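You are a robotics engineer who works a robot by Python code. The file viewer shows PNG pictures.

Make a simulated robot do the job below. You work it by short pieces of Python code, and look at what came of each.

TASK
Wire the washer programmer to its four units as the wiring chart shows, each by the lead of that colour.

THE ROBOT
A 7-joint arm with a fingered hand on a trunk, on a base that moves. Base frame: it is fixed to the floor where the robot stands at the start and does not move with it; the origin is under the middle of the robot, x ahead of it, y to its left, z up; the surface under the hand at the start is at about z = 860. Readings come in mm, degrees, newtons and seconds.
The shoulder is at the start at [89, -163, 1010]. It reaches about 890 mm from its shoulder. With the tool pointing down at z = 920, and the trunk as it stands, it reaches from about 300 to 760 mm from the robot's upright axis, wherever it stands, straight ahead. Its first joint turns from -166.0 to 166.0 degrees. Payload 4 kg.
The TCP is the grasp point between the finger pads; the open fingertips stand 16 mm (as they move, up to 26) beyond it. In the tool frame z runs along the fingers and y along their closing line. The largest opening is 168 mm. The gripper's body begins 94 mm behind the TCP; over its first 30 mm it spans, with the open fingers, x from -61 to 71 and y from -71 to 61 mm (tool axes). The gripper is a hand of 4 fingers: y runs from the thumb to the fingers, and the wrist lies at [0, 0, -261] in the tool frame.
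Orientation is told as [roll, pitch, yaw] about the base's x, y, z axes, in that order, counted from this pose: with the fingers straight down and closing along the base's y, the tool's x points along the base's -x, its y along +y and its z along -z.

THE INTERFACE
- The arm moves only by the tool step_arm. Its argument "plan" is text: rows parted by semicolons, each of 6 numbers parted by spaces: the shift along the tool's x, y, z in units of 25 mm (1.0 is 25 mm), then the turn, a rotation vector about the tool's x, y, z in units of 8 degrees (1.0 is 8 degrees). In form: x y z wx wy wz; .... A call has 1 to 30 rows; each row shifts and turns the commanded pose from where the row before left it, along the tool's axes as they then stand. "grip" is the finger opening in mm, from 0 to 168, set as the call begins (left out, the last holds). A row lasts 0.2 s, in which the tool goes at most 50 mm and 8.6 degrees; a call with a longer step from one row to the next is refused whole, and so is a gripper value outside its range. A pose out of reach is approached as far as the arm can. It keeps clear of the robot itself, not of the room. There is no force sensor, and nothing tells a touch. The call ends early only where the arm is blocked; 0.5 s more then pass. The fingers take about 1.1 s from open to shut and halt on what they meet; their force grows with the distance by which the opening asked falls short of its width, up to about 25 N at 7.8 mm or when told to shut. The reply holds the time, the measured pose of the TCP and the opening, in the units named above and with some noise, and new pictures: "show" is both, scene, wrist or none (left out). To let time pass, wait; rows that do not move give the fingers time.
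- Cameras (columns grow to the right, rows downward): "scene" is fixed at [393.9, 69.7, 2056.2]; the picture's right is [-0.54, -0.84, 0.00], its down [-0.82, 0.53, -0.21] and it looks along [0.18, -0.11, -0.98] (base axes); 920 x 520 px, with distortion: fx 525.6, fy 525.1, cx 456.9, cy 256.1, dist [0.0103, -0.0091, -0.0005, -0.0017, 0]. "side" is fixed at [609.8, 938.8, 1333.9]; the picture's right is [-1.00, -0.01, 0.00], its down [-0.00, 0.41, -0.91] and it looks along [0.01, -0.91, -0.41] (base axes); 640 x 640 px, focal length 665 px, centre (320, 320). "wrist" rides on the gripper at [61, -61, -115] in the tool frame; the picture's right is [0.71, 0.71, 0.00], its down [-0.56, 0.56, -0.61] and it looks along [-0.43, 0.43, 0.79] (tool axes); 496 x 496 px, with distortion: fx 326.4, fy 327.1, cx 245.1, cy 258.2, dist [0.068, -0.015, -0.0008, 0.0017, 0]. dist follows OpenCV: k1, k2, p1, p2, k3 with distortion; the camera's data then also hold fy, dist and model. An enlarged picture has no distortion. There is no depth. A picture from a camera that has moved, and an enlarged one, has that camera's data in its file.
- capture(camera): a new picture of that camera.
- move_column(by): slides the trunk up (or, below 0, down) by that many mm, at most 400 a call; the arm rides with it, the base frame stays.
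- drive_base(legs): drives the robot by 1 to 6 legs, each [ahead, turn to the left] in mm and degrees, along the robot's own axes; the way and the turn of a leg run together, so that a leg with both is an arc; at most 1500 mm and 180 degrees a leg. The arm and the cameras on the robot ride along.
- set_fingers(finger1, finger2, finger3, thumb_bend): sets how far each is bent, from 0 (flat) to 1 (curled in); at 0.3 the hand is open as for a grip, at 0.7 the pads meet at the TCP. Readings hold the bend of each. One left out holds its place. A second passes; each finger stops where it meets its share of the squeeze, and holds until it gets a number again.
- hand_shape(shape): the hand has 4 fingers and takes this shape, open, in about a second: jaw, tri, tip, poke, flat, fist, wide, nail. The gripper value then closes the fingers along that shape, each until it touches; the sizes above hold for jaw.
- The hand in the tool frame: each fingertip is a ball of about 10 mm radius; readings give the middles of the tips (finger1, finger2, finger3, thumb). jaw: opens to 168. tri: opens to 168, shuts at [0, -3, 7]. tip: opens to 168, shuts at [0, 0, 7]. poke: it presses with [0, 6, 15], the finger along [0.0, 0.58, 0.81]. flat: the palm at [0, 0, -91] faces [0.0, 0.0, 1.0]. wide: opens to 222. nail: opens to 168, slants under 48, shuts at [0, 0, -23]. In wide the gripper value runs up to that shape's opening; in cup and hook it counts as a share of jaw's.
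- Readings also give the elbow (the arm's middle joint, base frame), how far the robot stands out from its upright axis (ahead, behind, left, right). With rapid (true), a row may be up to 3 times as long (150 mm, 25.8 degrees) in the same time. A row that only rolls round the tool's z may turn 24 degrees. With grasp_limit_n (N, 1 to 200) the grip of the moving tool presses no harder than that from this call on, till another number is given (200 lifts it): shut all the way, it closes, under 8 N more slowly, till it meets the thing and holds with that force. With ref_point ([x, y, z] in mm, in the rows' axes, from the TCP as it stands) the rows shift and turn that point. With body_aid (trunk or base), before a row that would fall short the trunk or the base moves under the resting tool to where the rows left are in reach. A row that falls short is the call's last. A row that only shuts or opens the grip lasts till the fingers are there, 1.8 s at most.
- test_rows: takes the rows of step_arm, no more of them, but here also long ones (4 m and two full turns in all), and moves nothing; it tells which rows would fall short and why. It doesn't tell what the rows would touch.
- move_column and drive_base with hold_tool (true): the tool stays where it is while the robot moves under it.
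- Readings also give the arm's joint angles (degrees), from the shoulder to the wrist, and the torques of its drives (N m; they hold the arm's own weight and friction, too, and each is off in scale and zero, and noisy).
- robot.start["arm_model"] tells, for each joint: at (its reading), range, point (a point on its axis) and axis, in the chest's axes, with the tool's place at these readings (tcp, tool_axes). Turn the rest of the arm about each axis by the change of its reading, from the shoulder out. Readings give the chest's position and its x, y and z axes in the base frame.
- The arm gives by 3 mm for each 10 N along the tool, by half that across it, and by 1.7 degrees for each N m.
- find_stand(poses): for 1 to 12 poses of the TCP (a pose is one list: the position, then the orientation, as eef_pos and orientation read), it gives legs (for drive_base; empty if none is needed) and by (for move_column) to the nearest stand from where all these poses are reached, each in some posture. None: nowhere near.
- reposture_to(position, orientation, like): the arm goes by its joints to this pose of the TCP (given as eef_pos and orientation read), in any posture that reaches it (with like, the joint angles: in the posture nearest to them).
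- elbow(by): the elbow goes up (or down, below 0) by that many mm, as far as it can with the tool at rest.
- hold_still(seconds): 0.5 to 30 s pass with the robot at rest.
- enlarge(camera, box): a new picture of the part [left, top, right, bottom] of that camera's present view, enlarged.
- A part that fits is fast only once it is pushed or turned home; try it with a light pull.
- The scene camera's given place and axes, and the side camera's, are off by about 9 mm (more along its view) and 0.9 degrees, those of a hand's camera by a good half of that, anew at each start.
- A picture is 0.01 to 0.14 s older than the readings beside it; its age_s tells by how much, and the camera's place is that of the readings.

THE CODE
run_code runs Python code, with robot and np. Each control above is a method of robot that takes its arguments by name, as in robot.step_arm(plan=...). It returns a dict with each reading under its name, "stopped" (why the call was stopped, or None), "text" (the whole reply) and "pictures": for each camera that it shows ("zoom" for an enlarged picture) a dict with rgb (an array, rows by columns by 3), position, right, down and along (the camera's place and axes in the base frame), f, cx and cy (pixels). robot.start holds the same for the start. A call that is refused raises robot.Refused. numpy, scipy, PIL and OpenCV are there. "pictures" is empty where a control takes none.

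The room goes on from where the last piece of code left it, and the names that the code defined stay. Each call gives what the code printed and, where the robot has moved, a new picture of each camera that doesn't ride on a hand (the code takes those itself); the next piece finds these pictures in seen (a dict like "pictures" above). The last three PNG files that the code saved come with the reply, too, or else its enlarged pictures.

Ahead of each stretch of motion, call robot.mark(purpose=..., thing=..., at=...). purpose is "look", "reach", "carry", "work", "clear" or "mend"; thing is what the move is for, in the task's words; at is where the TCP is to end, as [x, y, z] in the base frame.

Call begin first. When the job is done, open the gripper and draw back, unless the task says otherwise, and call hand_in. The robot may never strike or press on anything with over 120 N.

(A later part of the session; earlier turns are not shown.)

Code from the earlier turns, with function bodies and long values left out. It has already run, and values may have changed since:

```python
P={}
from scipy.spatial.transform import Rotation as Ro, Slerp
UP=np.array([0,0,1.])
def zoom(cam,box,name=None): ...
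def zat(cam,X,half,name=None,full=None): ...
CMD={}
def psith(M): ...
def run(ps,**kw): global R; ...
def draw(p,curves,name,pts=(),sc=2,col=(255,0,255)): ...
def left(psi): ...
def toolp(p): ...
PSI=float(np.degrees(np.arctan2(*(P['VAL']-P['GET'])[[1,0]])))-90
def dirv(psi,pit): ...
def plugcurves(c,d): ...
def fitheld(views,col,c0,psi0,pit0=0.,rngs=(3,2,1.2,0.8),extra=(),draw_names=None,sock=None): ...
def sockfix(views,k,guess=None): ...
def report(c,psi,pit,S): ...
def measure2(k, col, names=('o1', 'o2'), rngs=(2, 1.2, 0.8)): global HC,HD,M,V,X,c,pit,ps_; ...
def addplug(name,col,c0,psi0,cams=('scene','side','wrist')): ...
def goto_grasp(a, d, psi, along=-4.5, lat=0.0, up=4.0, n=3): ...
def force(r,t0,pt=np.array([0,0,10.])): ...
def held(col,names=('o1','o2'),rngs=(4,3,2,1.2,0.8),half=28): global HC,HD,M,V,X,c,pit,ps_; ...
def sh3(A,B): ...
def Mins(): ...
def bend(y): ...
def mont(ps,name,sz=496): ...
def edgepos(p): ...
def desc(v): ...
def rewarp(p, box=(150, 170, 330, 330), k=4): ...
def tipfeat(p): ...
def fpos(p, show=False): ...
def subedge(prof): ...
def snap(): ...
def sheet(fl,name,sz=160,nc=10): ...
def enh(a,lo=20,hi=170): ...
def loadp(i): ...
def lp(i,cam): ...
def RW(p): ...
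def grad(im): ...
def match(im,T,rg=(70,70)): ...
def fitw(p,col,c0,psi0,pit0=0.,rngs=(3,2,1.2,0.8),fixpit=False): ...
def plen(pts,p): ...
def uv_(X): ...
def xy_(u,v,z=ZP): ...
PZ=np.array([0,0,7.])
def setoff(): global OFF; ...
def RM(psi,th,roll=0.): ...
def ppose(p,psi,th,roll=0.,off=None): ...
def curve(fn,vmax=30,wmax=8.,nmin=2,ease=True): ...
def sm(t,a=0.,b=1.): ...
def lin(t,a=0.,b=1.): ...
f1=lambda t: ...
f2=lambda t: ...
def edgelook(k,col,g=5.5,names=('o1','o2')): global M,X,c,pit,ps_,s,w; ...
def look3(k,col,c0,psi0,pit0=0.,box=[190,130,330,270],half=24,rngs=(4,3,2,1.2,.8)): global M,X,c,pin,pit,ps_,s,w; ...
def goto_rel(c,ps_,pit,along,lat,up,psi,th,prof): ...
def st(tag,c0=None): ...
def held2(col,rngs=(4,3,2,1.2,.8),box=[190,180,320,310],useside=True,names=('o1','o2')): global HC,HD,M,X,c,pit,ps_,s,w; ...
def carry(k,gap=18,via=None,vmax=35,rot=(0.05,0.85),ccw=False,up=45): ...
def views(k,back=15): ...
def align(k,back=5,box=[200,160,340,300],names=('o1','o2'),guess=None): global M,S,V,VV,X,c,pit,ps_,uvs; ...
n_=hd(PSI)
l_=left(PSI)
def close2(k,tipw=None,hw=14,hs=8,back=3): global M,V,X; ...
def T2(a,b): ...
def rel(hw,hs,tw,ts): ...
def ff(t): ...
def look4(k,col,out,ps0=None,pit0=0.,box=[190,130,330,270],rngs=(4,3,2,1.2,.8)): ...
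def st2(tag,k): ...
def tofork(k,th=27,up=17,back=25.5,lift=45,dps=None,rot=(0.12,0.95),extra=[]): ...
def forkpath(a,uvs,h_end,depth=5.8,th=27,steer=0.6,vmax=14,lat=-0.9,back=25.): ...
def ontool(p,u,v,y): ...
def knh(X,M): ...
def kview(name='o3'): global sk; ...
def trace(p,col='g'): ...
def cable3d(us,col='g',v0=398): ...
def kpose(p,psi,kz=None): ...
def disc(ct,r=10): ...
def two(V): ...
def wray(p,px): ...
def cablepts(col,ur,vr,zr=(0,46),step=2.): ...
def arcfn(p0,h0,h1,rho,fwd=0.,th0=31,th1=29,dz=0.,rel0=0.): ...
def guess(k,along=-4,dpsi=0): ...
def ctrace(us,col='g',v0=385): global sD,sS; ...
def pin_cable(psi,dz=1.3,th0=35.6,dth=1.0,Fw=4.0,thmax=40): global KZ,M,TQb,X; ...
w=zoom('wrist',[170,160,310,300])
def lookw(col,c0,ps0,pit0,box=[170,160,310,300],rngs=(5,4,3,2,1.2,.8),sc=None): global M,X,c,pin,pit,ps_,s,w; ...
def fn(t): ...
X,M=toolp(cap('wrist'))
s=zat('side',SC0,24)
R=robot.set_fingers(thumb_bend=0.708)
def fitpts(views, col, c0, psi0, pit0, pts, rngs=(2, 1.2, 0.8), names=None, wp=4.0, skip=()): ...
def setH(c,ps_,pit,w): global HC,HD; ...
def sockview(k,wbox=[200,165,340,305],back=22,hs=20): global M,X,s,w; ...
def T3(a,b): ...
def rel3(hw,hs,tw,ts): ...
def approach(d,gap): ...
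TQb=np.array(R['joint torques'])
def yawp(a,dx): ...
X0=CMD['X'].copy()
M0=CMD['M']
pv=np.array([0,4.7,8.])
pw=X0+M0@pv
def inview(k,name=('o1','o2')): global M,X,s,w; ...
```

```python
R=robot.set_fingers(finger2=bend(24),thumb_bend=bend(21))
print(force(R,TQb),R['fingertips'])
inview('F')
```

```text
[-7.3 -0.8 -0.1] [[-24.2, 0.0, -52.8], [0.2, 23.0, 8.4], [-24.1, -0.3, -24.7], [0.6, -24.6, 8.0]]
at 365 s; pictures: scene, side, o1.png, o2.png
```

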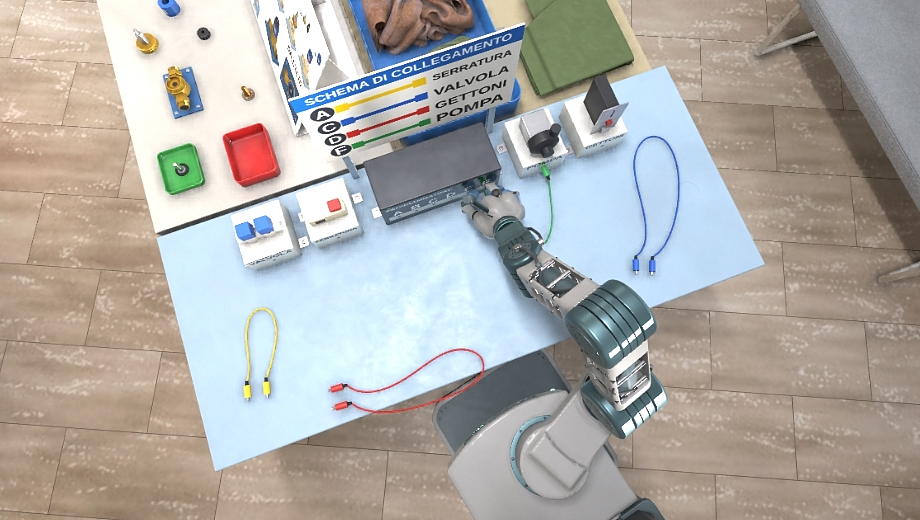

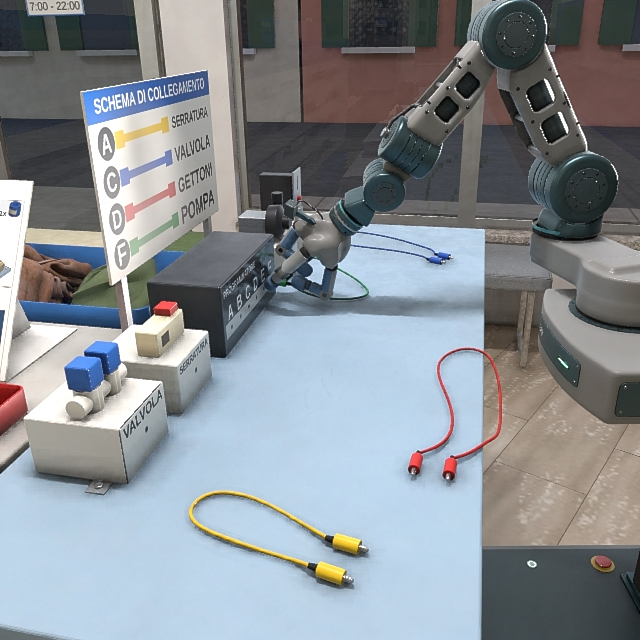

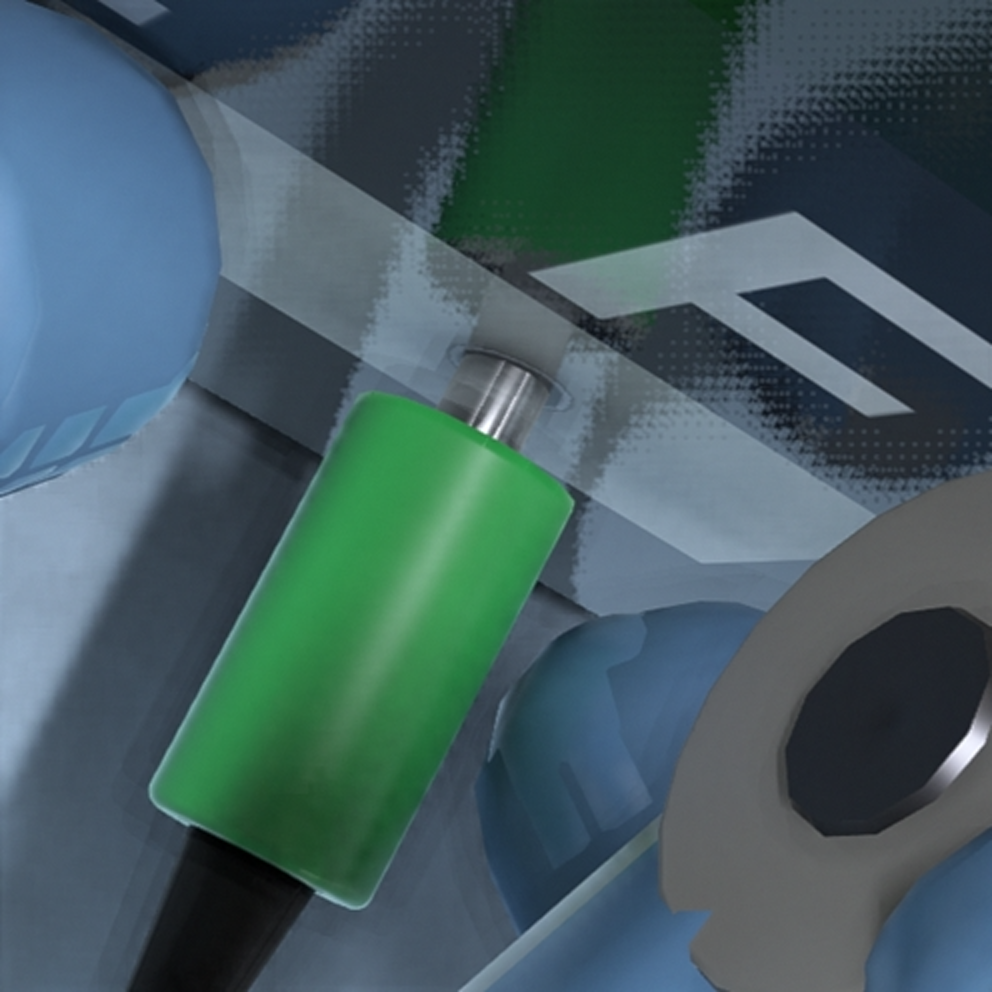

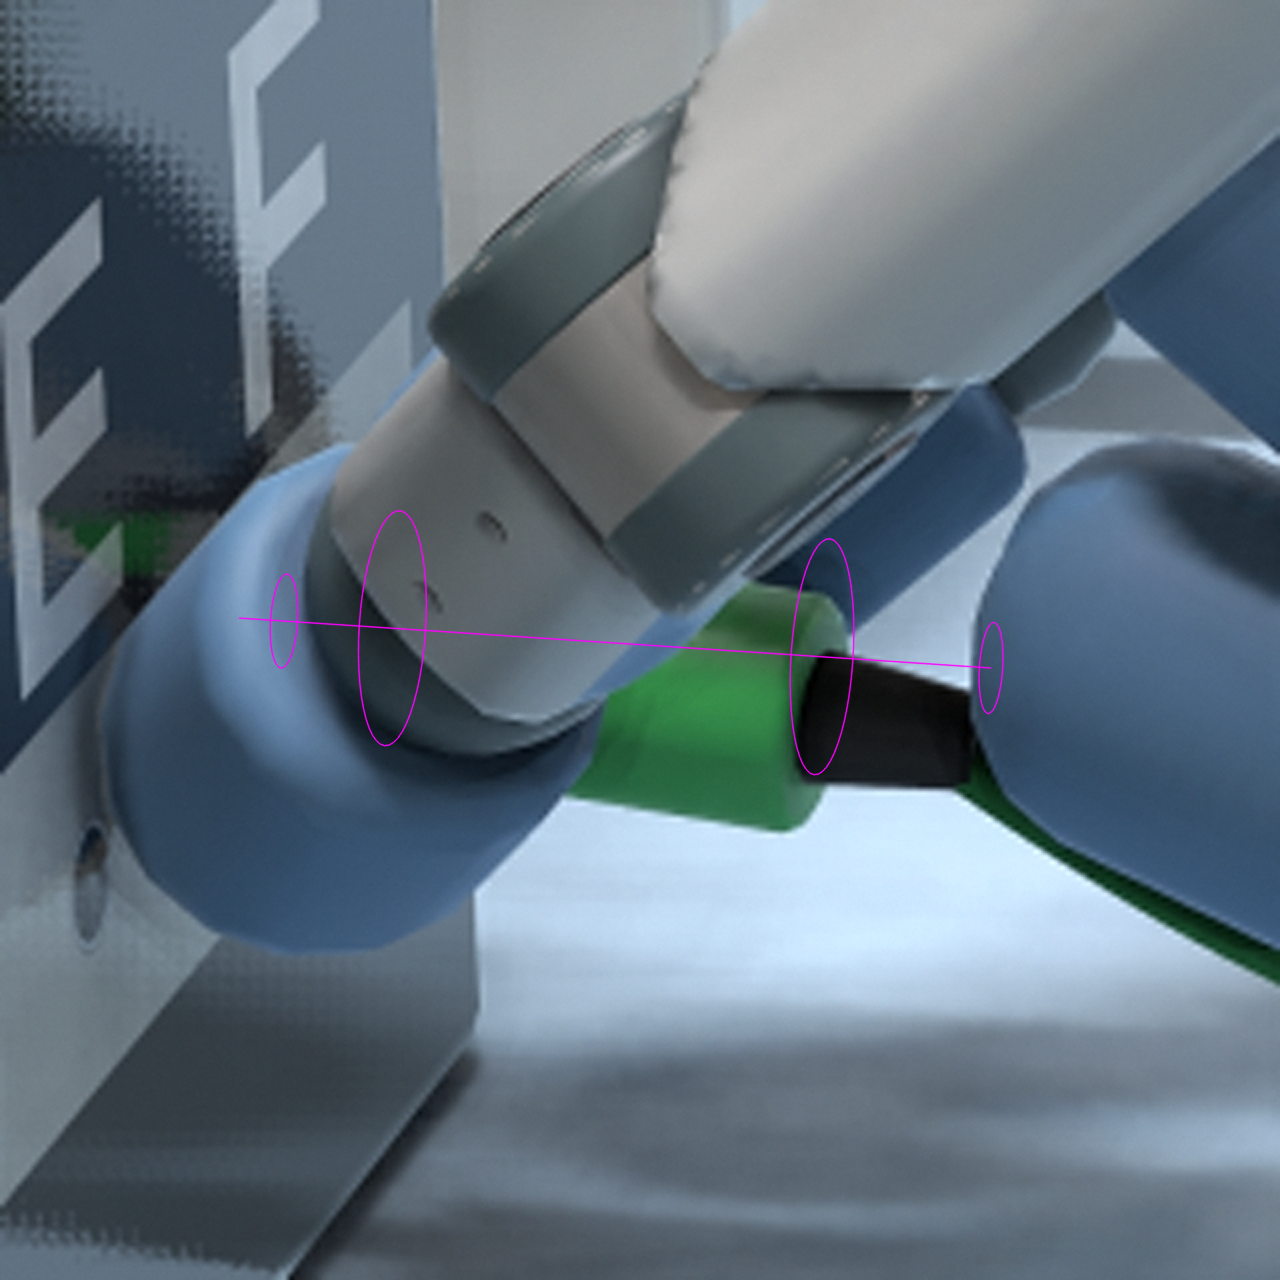

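```python
c,ps_,pit=fitpts([w,s],'g',P['F']-n_*17.7+l_*2.3-UP*1,PSI-7,4,[(1,-12.8,(812,712)),(1,-22.8,(966,738))],names=None,skip=(1,),rngs=(3,2,1.2,.8),wp=1)
tip=c+dirv(ps_,pit)*22; d=tip-P['F']; print('tip in',d@n_,d@l_,d[2]); b=c-dirv(ps_,pit)*22.8-P['F']; print('boot end',b@n_,b@l_,b[2])
OFF=np.array([2.2,1.1,0.2])
pc=CMD['X']+CMD['M']@PZ-OFF; p0_,t0_=psith(CMD['M']); print((pc-P['F'])@n_,(pc-P['F'])@l_,(pc-P['F'])[2],p0_,t0_)
p1=P['F']-n_*42+l_*b@l_*0 if 0 else P['F']-n_*42+l_*(b@l_)+UP*(b[2]+0.5)
Xe,Me=ppose(p1,PSI-4,33)
robot.mark(purpose='reach',thing='green plug in socket F (from behind)',at=Xe.round().tolist())
M0=CMD['M']; sl=Slerp([0,1],Ro.from_matrix([M0,Me]))
def fn(t):
    Mi=sl(sm(t,.25,1)).as_matrix(); return (pc+(p1-pc)*t+OFF-Mi@PZ,Mi)
ps=curve(fn,vmax=7,wmax=4)
for X_,M_ in ps: print([round((P['F']-(X_-OFF+M_@np.array(t)))@n_,1) for t in ([0,-24,8],[35,0,-41])],end=' ')
run(ps,grasp_limit_n=25); TQb=np.array(R['joint torques'])
w=zoom('wrist',[180,120,340,280]); X,M=toolp(w); s=zat('side',P['F']-n_*20,20); pin=X+M@PZ
c,ps_,pit=fitheld([w,s],'g',c,ps_,pit,draw_names=('o1','o2'),rngs=(2,1.2,.8)); d=pin-c; dv=dirv(ps_,pit); print(ps_,pit,'pinch along',d@dv,'left',d@left(ps_),'up',d@np.cross(dv,left(ps_)),R['fingertips'])
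```

```text
rp 6.54 side shift 0.4 psi -13.7 pit 7.4
tip in 4.115123332788976 0.41189798544236195 1.570306982535726
boot end -40.30546872639377 1.3990696980005624 -4.16349569296608
-10.21227490034213 3.611392901444413 0.8030746765043659 -19.60222487308589 46.89894812444921
[np.float64(9.6), np.float64(24.9)] [np.float64(15.9), np.float64(31.0)] [np.float64(22.0), np.float64(33.7)] [np.float64(26.5), np.float64(34.2)] [np.float64(30.8), np.float64(34.6)] [np.float64(36.5), np.float64(36.3)] [np.float64(39.8), np.float64(38.8)] t 366.3 pos [674.9, -196.9, 904.5] err [-1.16, 0.57, -0.97] [0.06, 0.19, 0.01] q [71.1, -73.2, 18.3, 122.5, 10.1, 7.7, 104.6] stopped None
edges [('wrist', 'body', 110), ('wrist', 'boot', 35), ('side', 'body', 71), ('side', 'boot', 7)] med res 0.089 rp 6.66
-14.55183806856017 5.580664514428537 pinch along -24.108575105281318 left 1.2631798787769624 up 2.2020431686674216 [[-24.2, 0.0, -52.8], [0.6, 24.6, 7.3], [-24.1, -0.3, -24.7], [-0.3, -23.8, 7.1]]
at 366 s; pictures: scene, side, o1.png, o2.png
```

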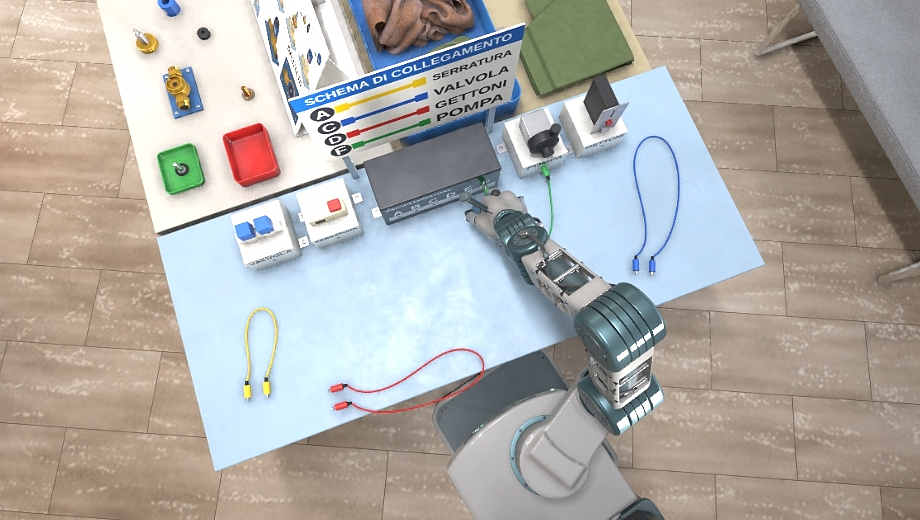

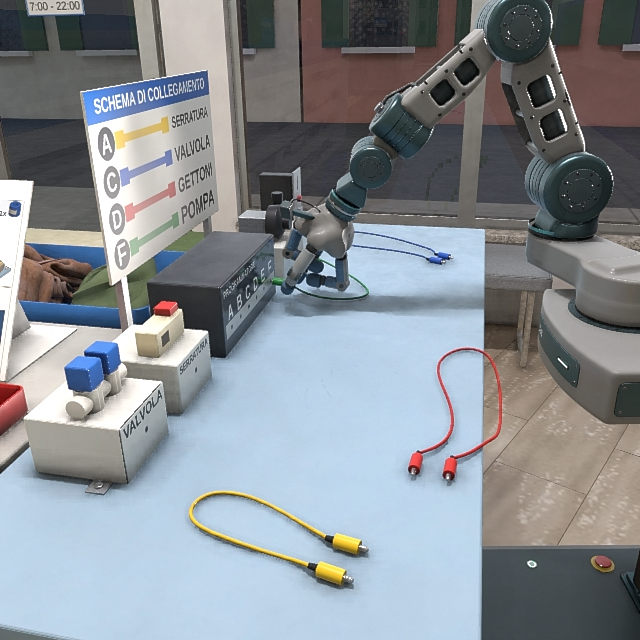

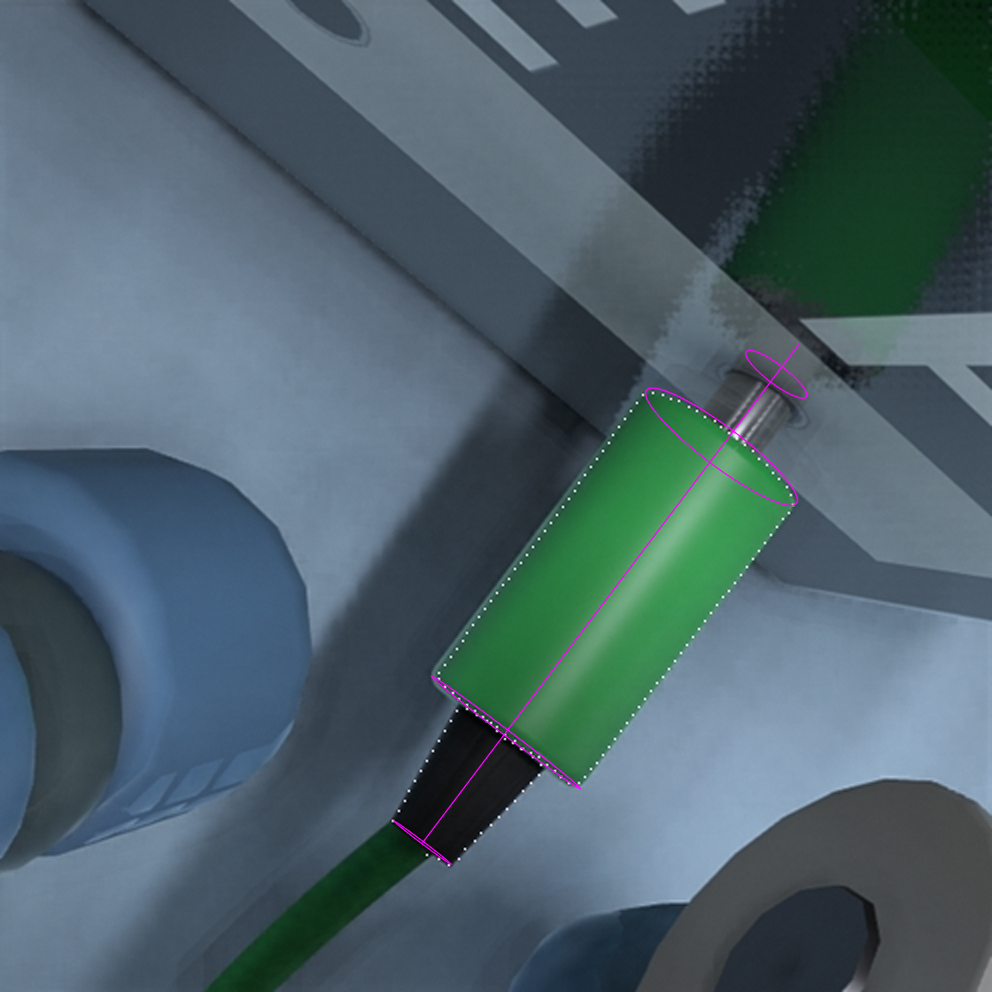

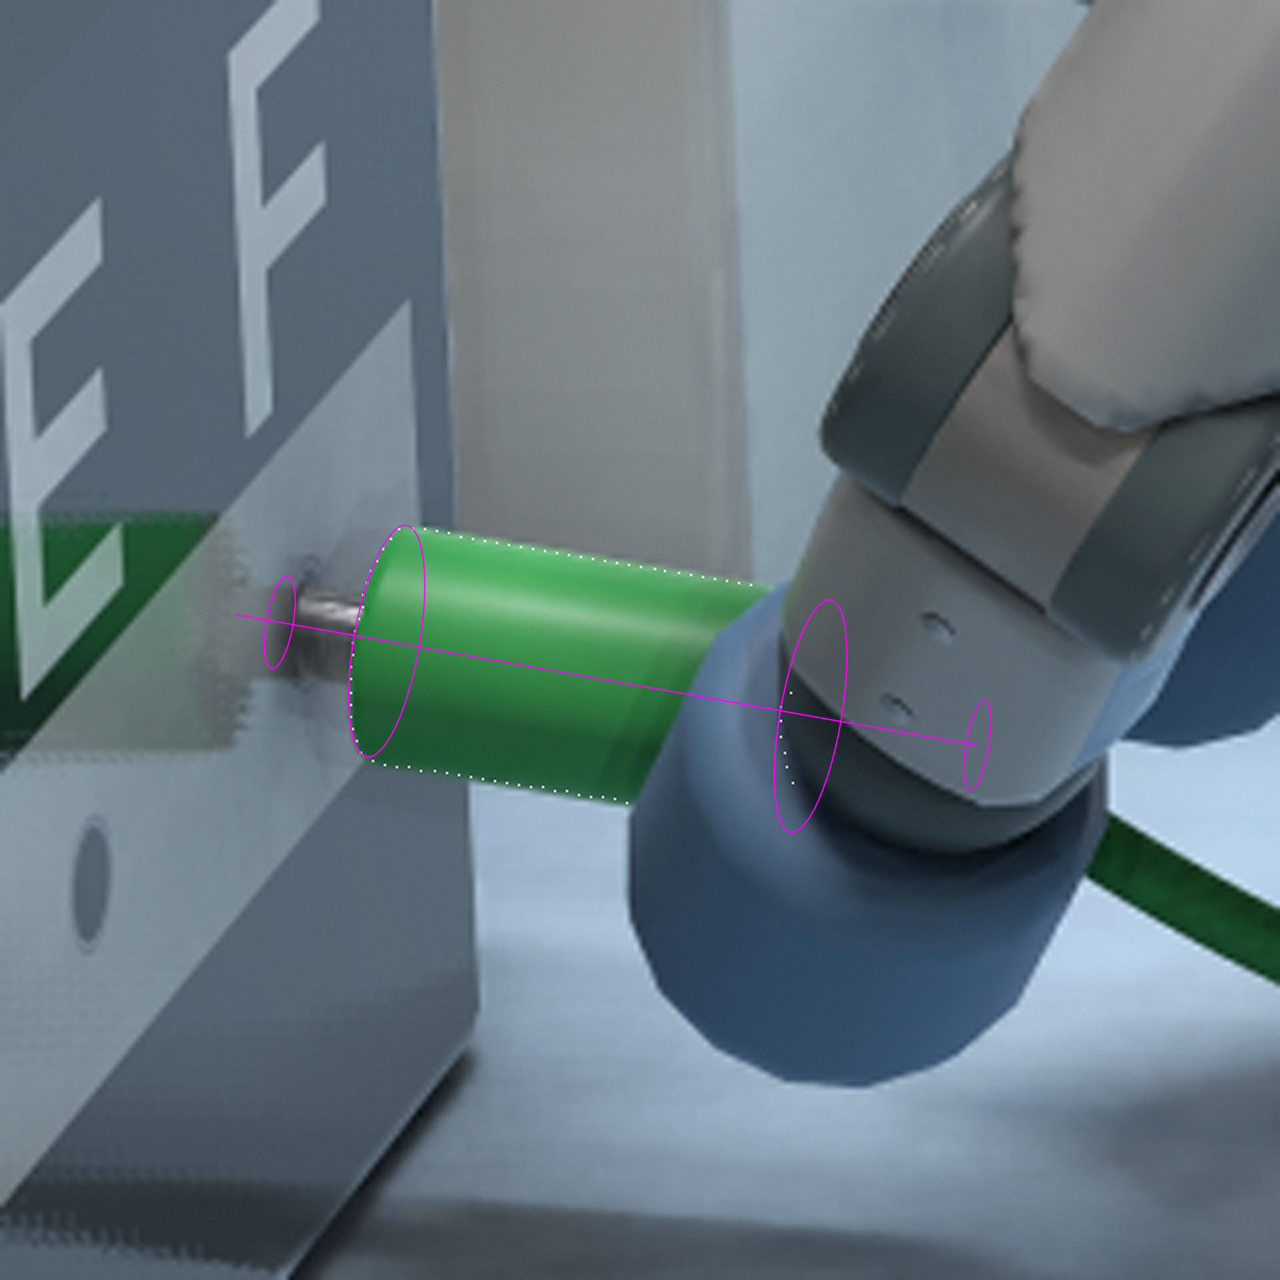

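```python
OFF=CMD['X']-X; print(OFF)
p0=c-dv*23.5-UP*0.6
run([ppose(p0,PSI-1,33)])
R=robot.set_fingers(finger2=bend(11.0),thumb_bend=bend(11.0)); TQb=np.array(R['joint torques']); print(R['fingertips'])
d0=p0-P['F']; print(d0@n_,d0@l_,d0[2])
hole=c+dv*(12.8+4.8); print('hole by fit',hole-P['F'])
def seatp(adv,fr): 
    return ppose(p0+n_*adv+((hole-p0)@l_)*l_*fr+UP*(hole[2]-0.8-p0[2])*fr,PSI,33)
robot.mark(purpose='work',thing='green plug, press home in socket F',at=seatp(15,1)[0].round().tolist())
seq=[];seqs=[]
run([seatp(2.5,0),seatp(5,.2),seatp(7.5,.6),seatp(10,.9)]); st2('push','F')
mont(seq[-1:]+seqs[-1:],'o1',800)
```

```text
[ 1.52  1.01 -0.86]
t 367.0 pos [675.8, -199.4, 901.8] err [-0.65, -0.29, -0.92] [0.05, 0.19, -0.19] q [72.2, -72.3, 19.0, 122.3, 7.4, 6.6, 100.7] stopped None
[[-24.2, 0.0, -52.8], [0.5, 13.2, 5.9], [-24.1, -0.3, -24.7], [0.3, -10.4, 7.0]]
-40.60421364169559 0.31981203734343894 -5.3533929710681605
hole by fit [ 0.01 -1.24 -0.76]
t 369.1 pos [680.8, -203.6, 902.5] err [-5.11, -0.94, -3.64] [0.19, 0.47, -0.03] q [72.0, -70.6, 19.8, 120.3, 6.1, 8.0, 98.7] stopped None
push 369.1 pinch rel socket -33.3 -1.4 -5.0 [0.5, 13.2, 5.9] [0.3, -10.4, 7.0] [-10.6   0.1   1.8]
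at 369 s; pictures: scene, side, o1.png
```

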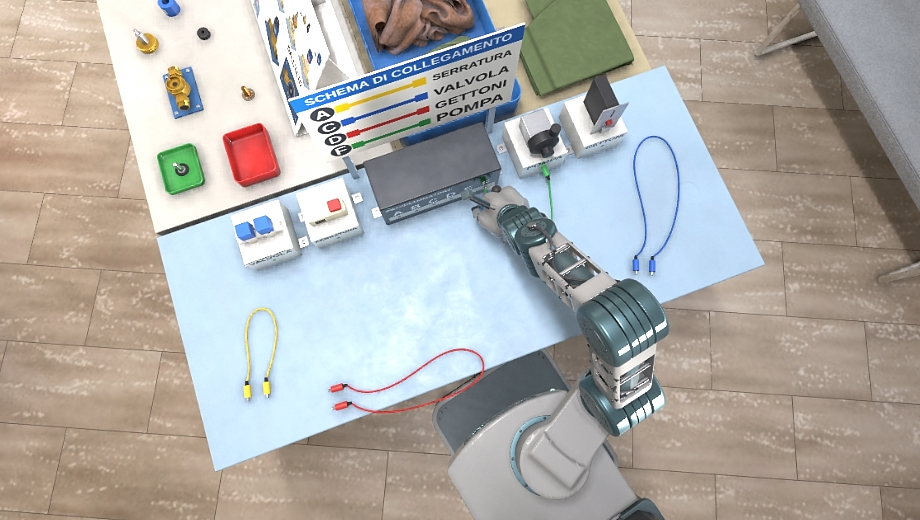

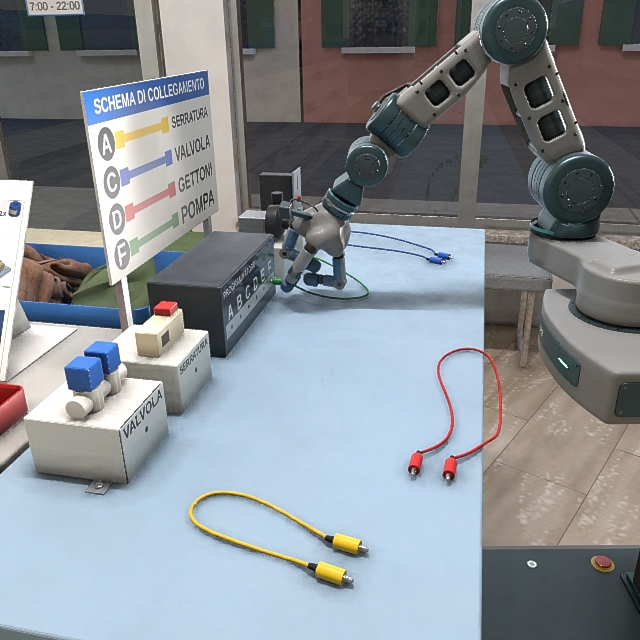

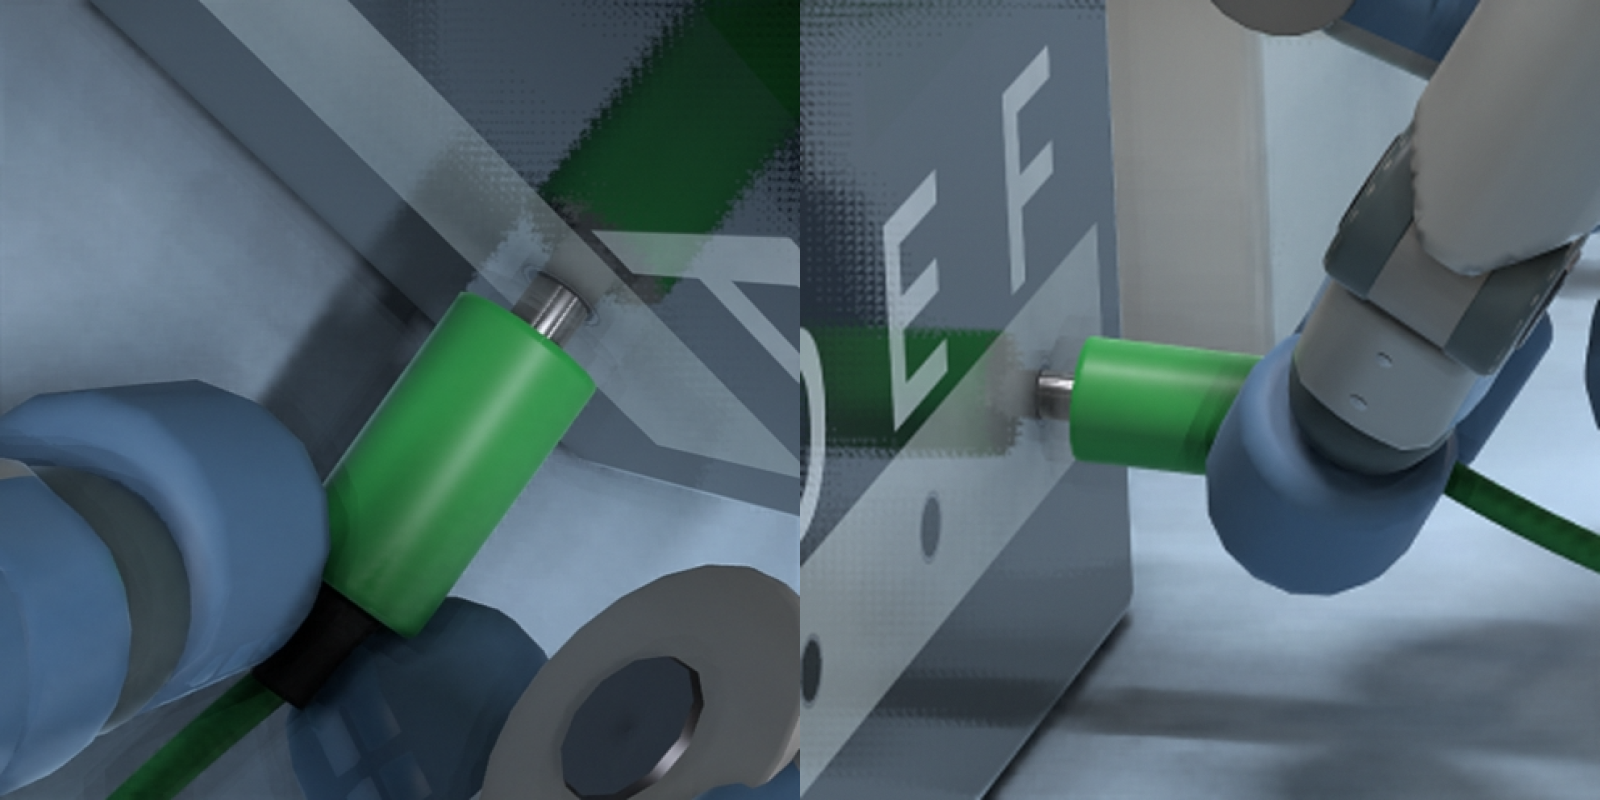

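```python
X0=CMD['X'].copy(); M0=CMD['M']
run([(X0+UP*2+n_*1,M0),(X0+UP*3.2+n_*3,M0),(X0+UP*3.6+n_*5.5,M0)]); st2('push','F')
mont(seq[-1:]+seqs[-1:],'o1',800)
```

```text
t 370.3 pos [690.5, -206.0, 908.9] err [-0.78, -2.16, -0.84] [0.15, 0.27, -0.23] q [71.4, -69.7, 20.0, 118.8, 6.0, 8.9, 98.3] stopped None
push 370.3 pinch rel socket -25.2 -2.7 -0.2 [-0.5, 13.8, 5.5] [1.0, -18.0, 7.1] [-0.5 -2.  -1. ]
at 370 s; pictures: scene, side, o1.png
```

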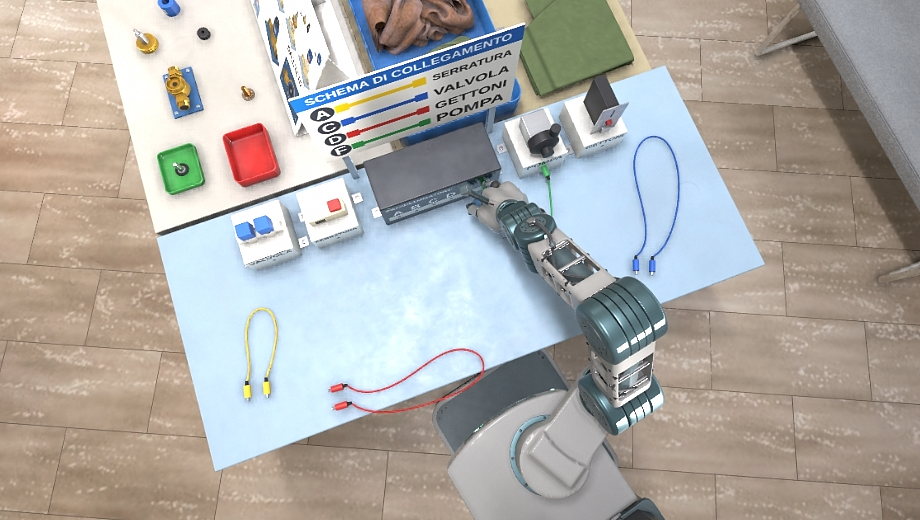

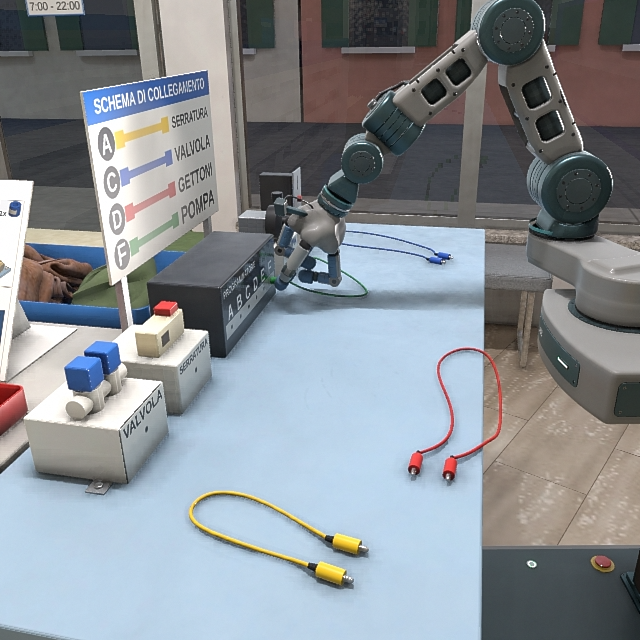

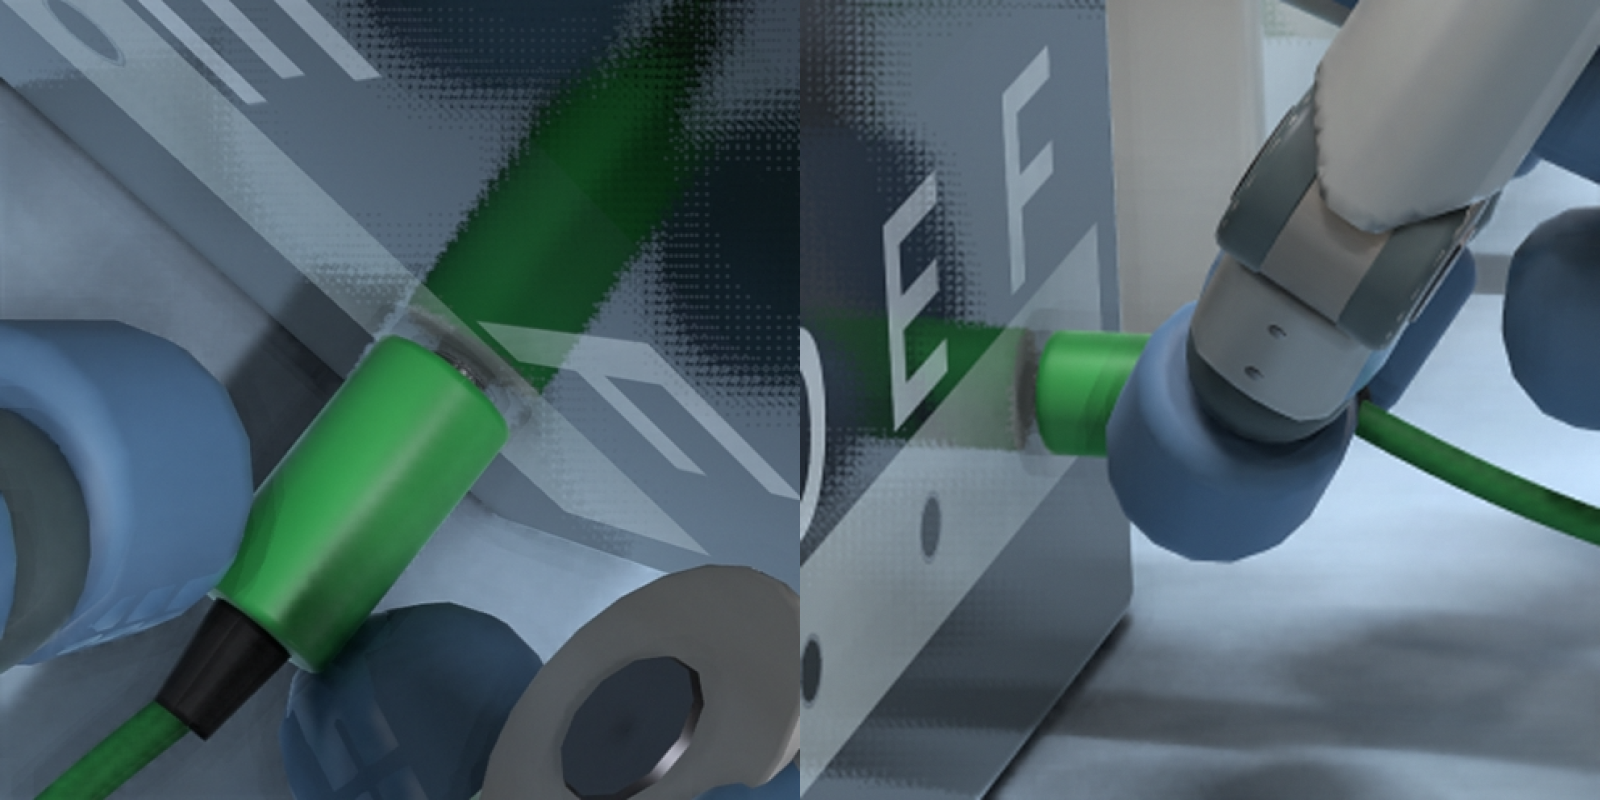

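```python
X0=CMD['X'].copy(); M0=CMD['M']
run([(X0-n_*4+l_*1-UP*.3,M0),(X0-n_*11+l_*1.6-UP*.6,M0)])
R=robot.set_fingers(finger2=bend(10.3),thumb_bend=bend(10.3)); TQb=np.array(R['joint torques']); st2('fork','F')
X0=CMD['X'].copy()
run([(X0+n_*3+UP*.2,M0),(X0+n_*6+UP*.6,M0),(X0+n_*9+UP*1.2,M0)]); st2('push','F')
mont(seq[-2:],'o1',800); mont(seqs[-2:],'o2',800)
```

```text
t 371.4 pos [679.3, -201.2, 906.9] err [-1.58, -1.28, -2.24] [0.13, 0.18, -0.23] q [71.9, -71.1, 18.6, 121.3, 6.4, 7.8, 99.1] stopped None
fork 372.5 pinch rel socket -35.3 -1.1 -0.6 [0.8, 11.4, 6.8] [0.6, -11.8, 6.6] [0. 0. 0.]
t 373.5 pos [685.0, -203.4, 908.3] err [-4.67, -1.55, -2.04] [0.05, 0.6, -0.24] q [71.2, -69.9, 19.4, 119.8, 6.2, 9.0, 98.7] stopped None
push 373.5 pinch rel socket -29.9 -1.6 0.5 [0.0, 12.7, 7.3] [-0.1, -11.3, 5.5] [-10.6  -0.3   2.6]
at 374 s; pictures: scene, side, o1.png, o2.png
```

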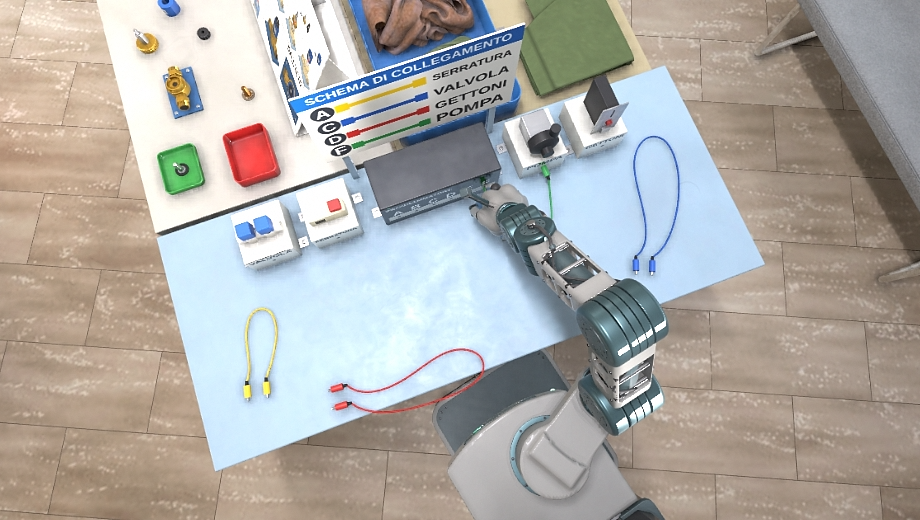

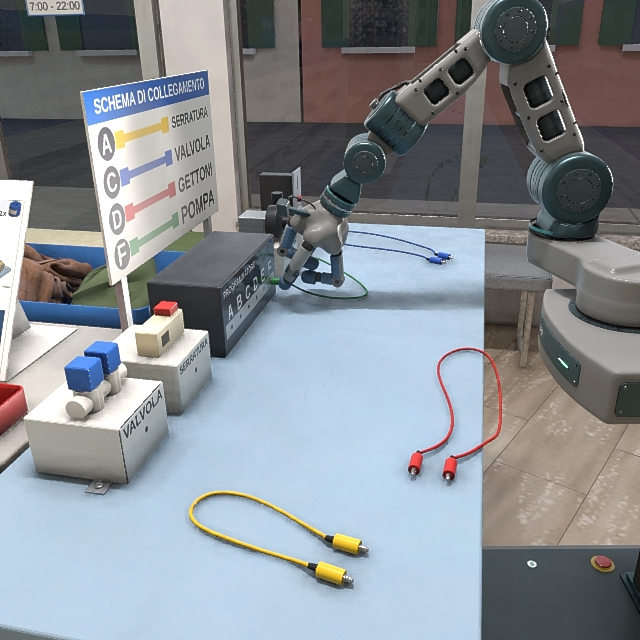

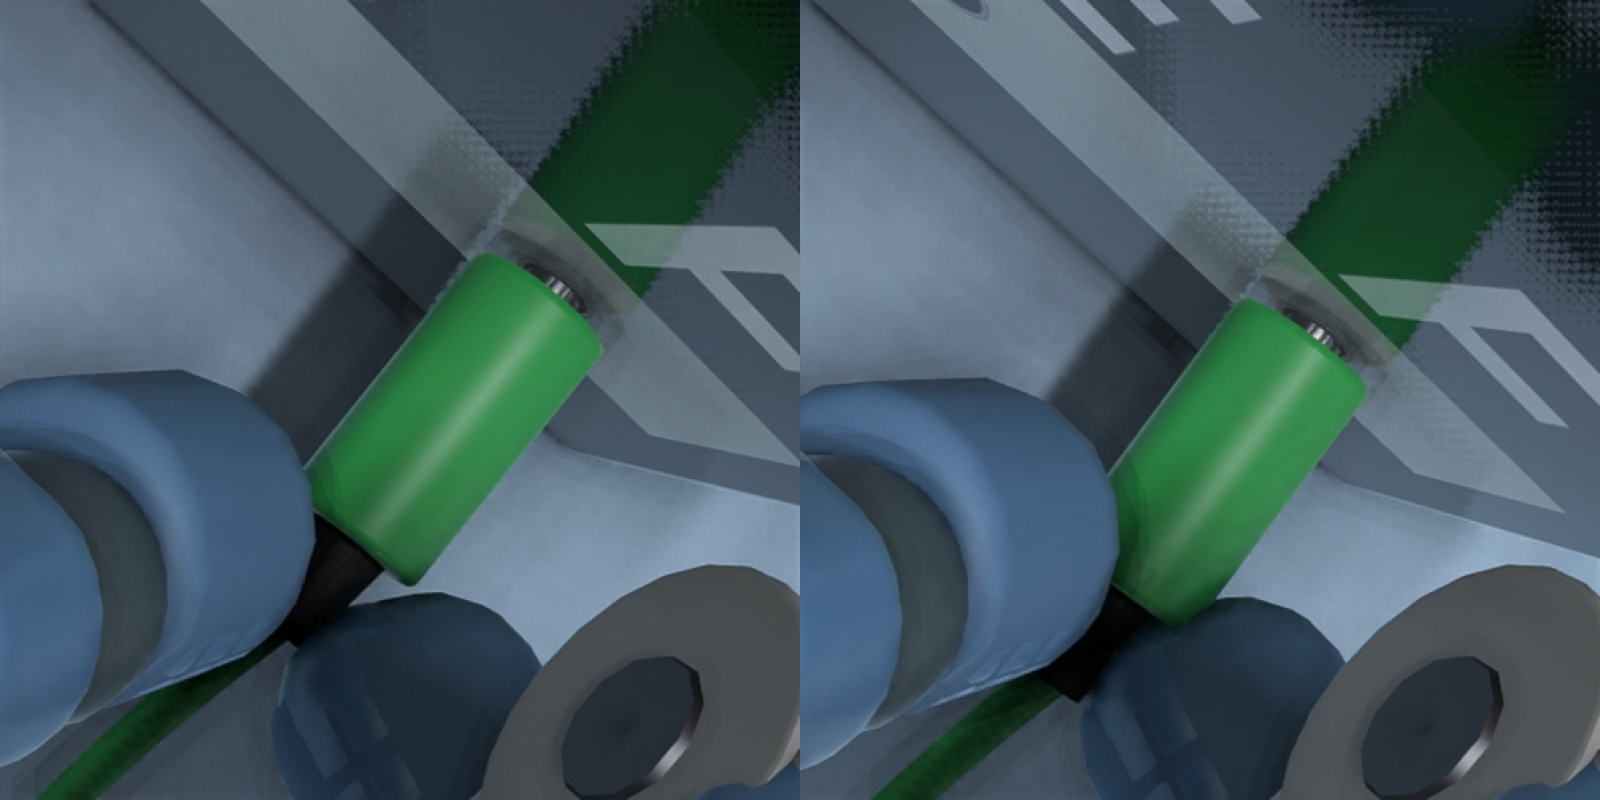

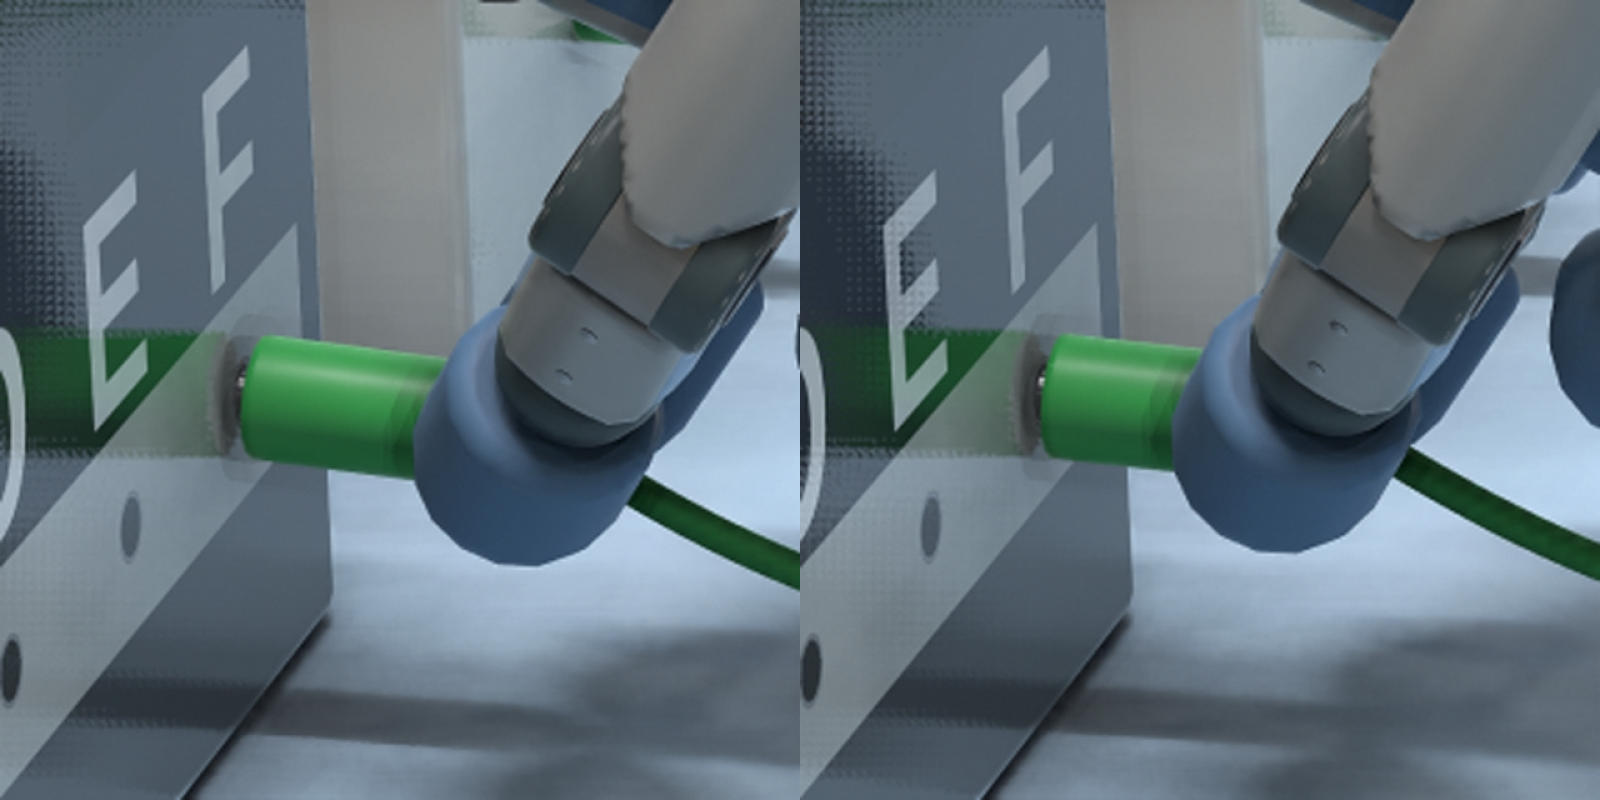

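```python
import inspect
st2('now','F'); mont(seq[-2:],'o1',800); mont(seqs[-2:],'o2',800)
print(CMD['X'],psith(CMD['M']),R['eef_pos'])
```

```text
now 373.5 pinch rel socket -29.9 -1.6 0.5 [0.0, 12.7, 7.3] [-0.1, -11.3, 5.5] [-10.6  -0.3   2.6]
[ 689.67 -201.85  910.34] (np.float64(-12.414527268059139), np.float64(33.000141344283634)) [685.0, -203.4, 908.3]
at 374 s; pictures: o1.png, o2.png
```

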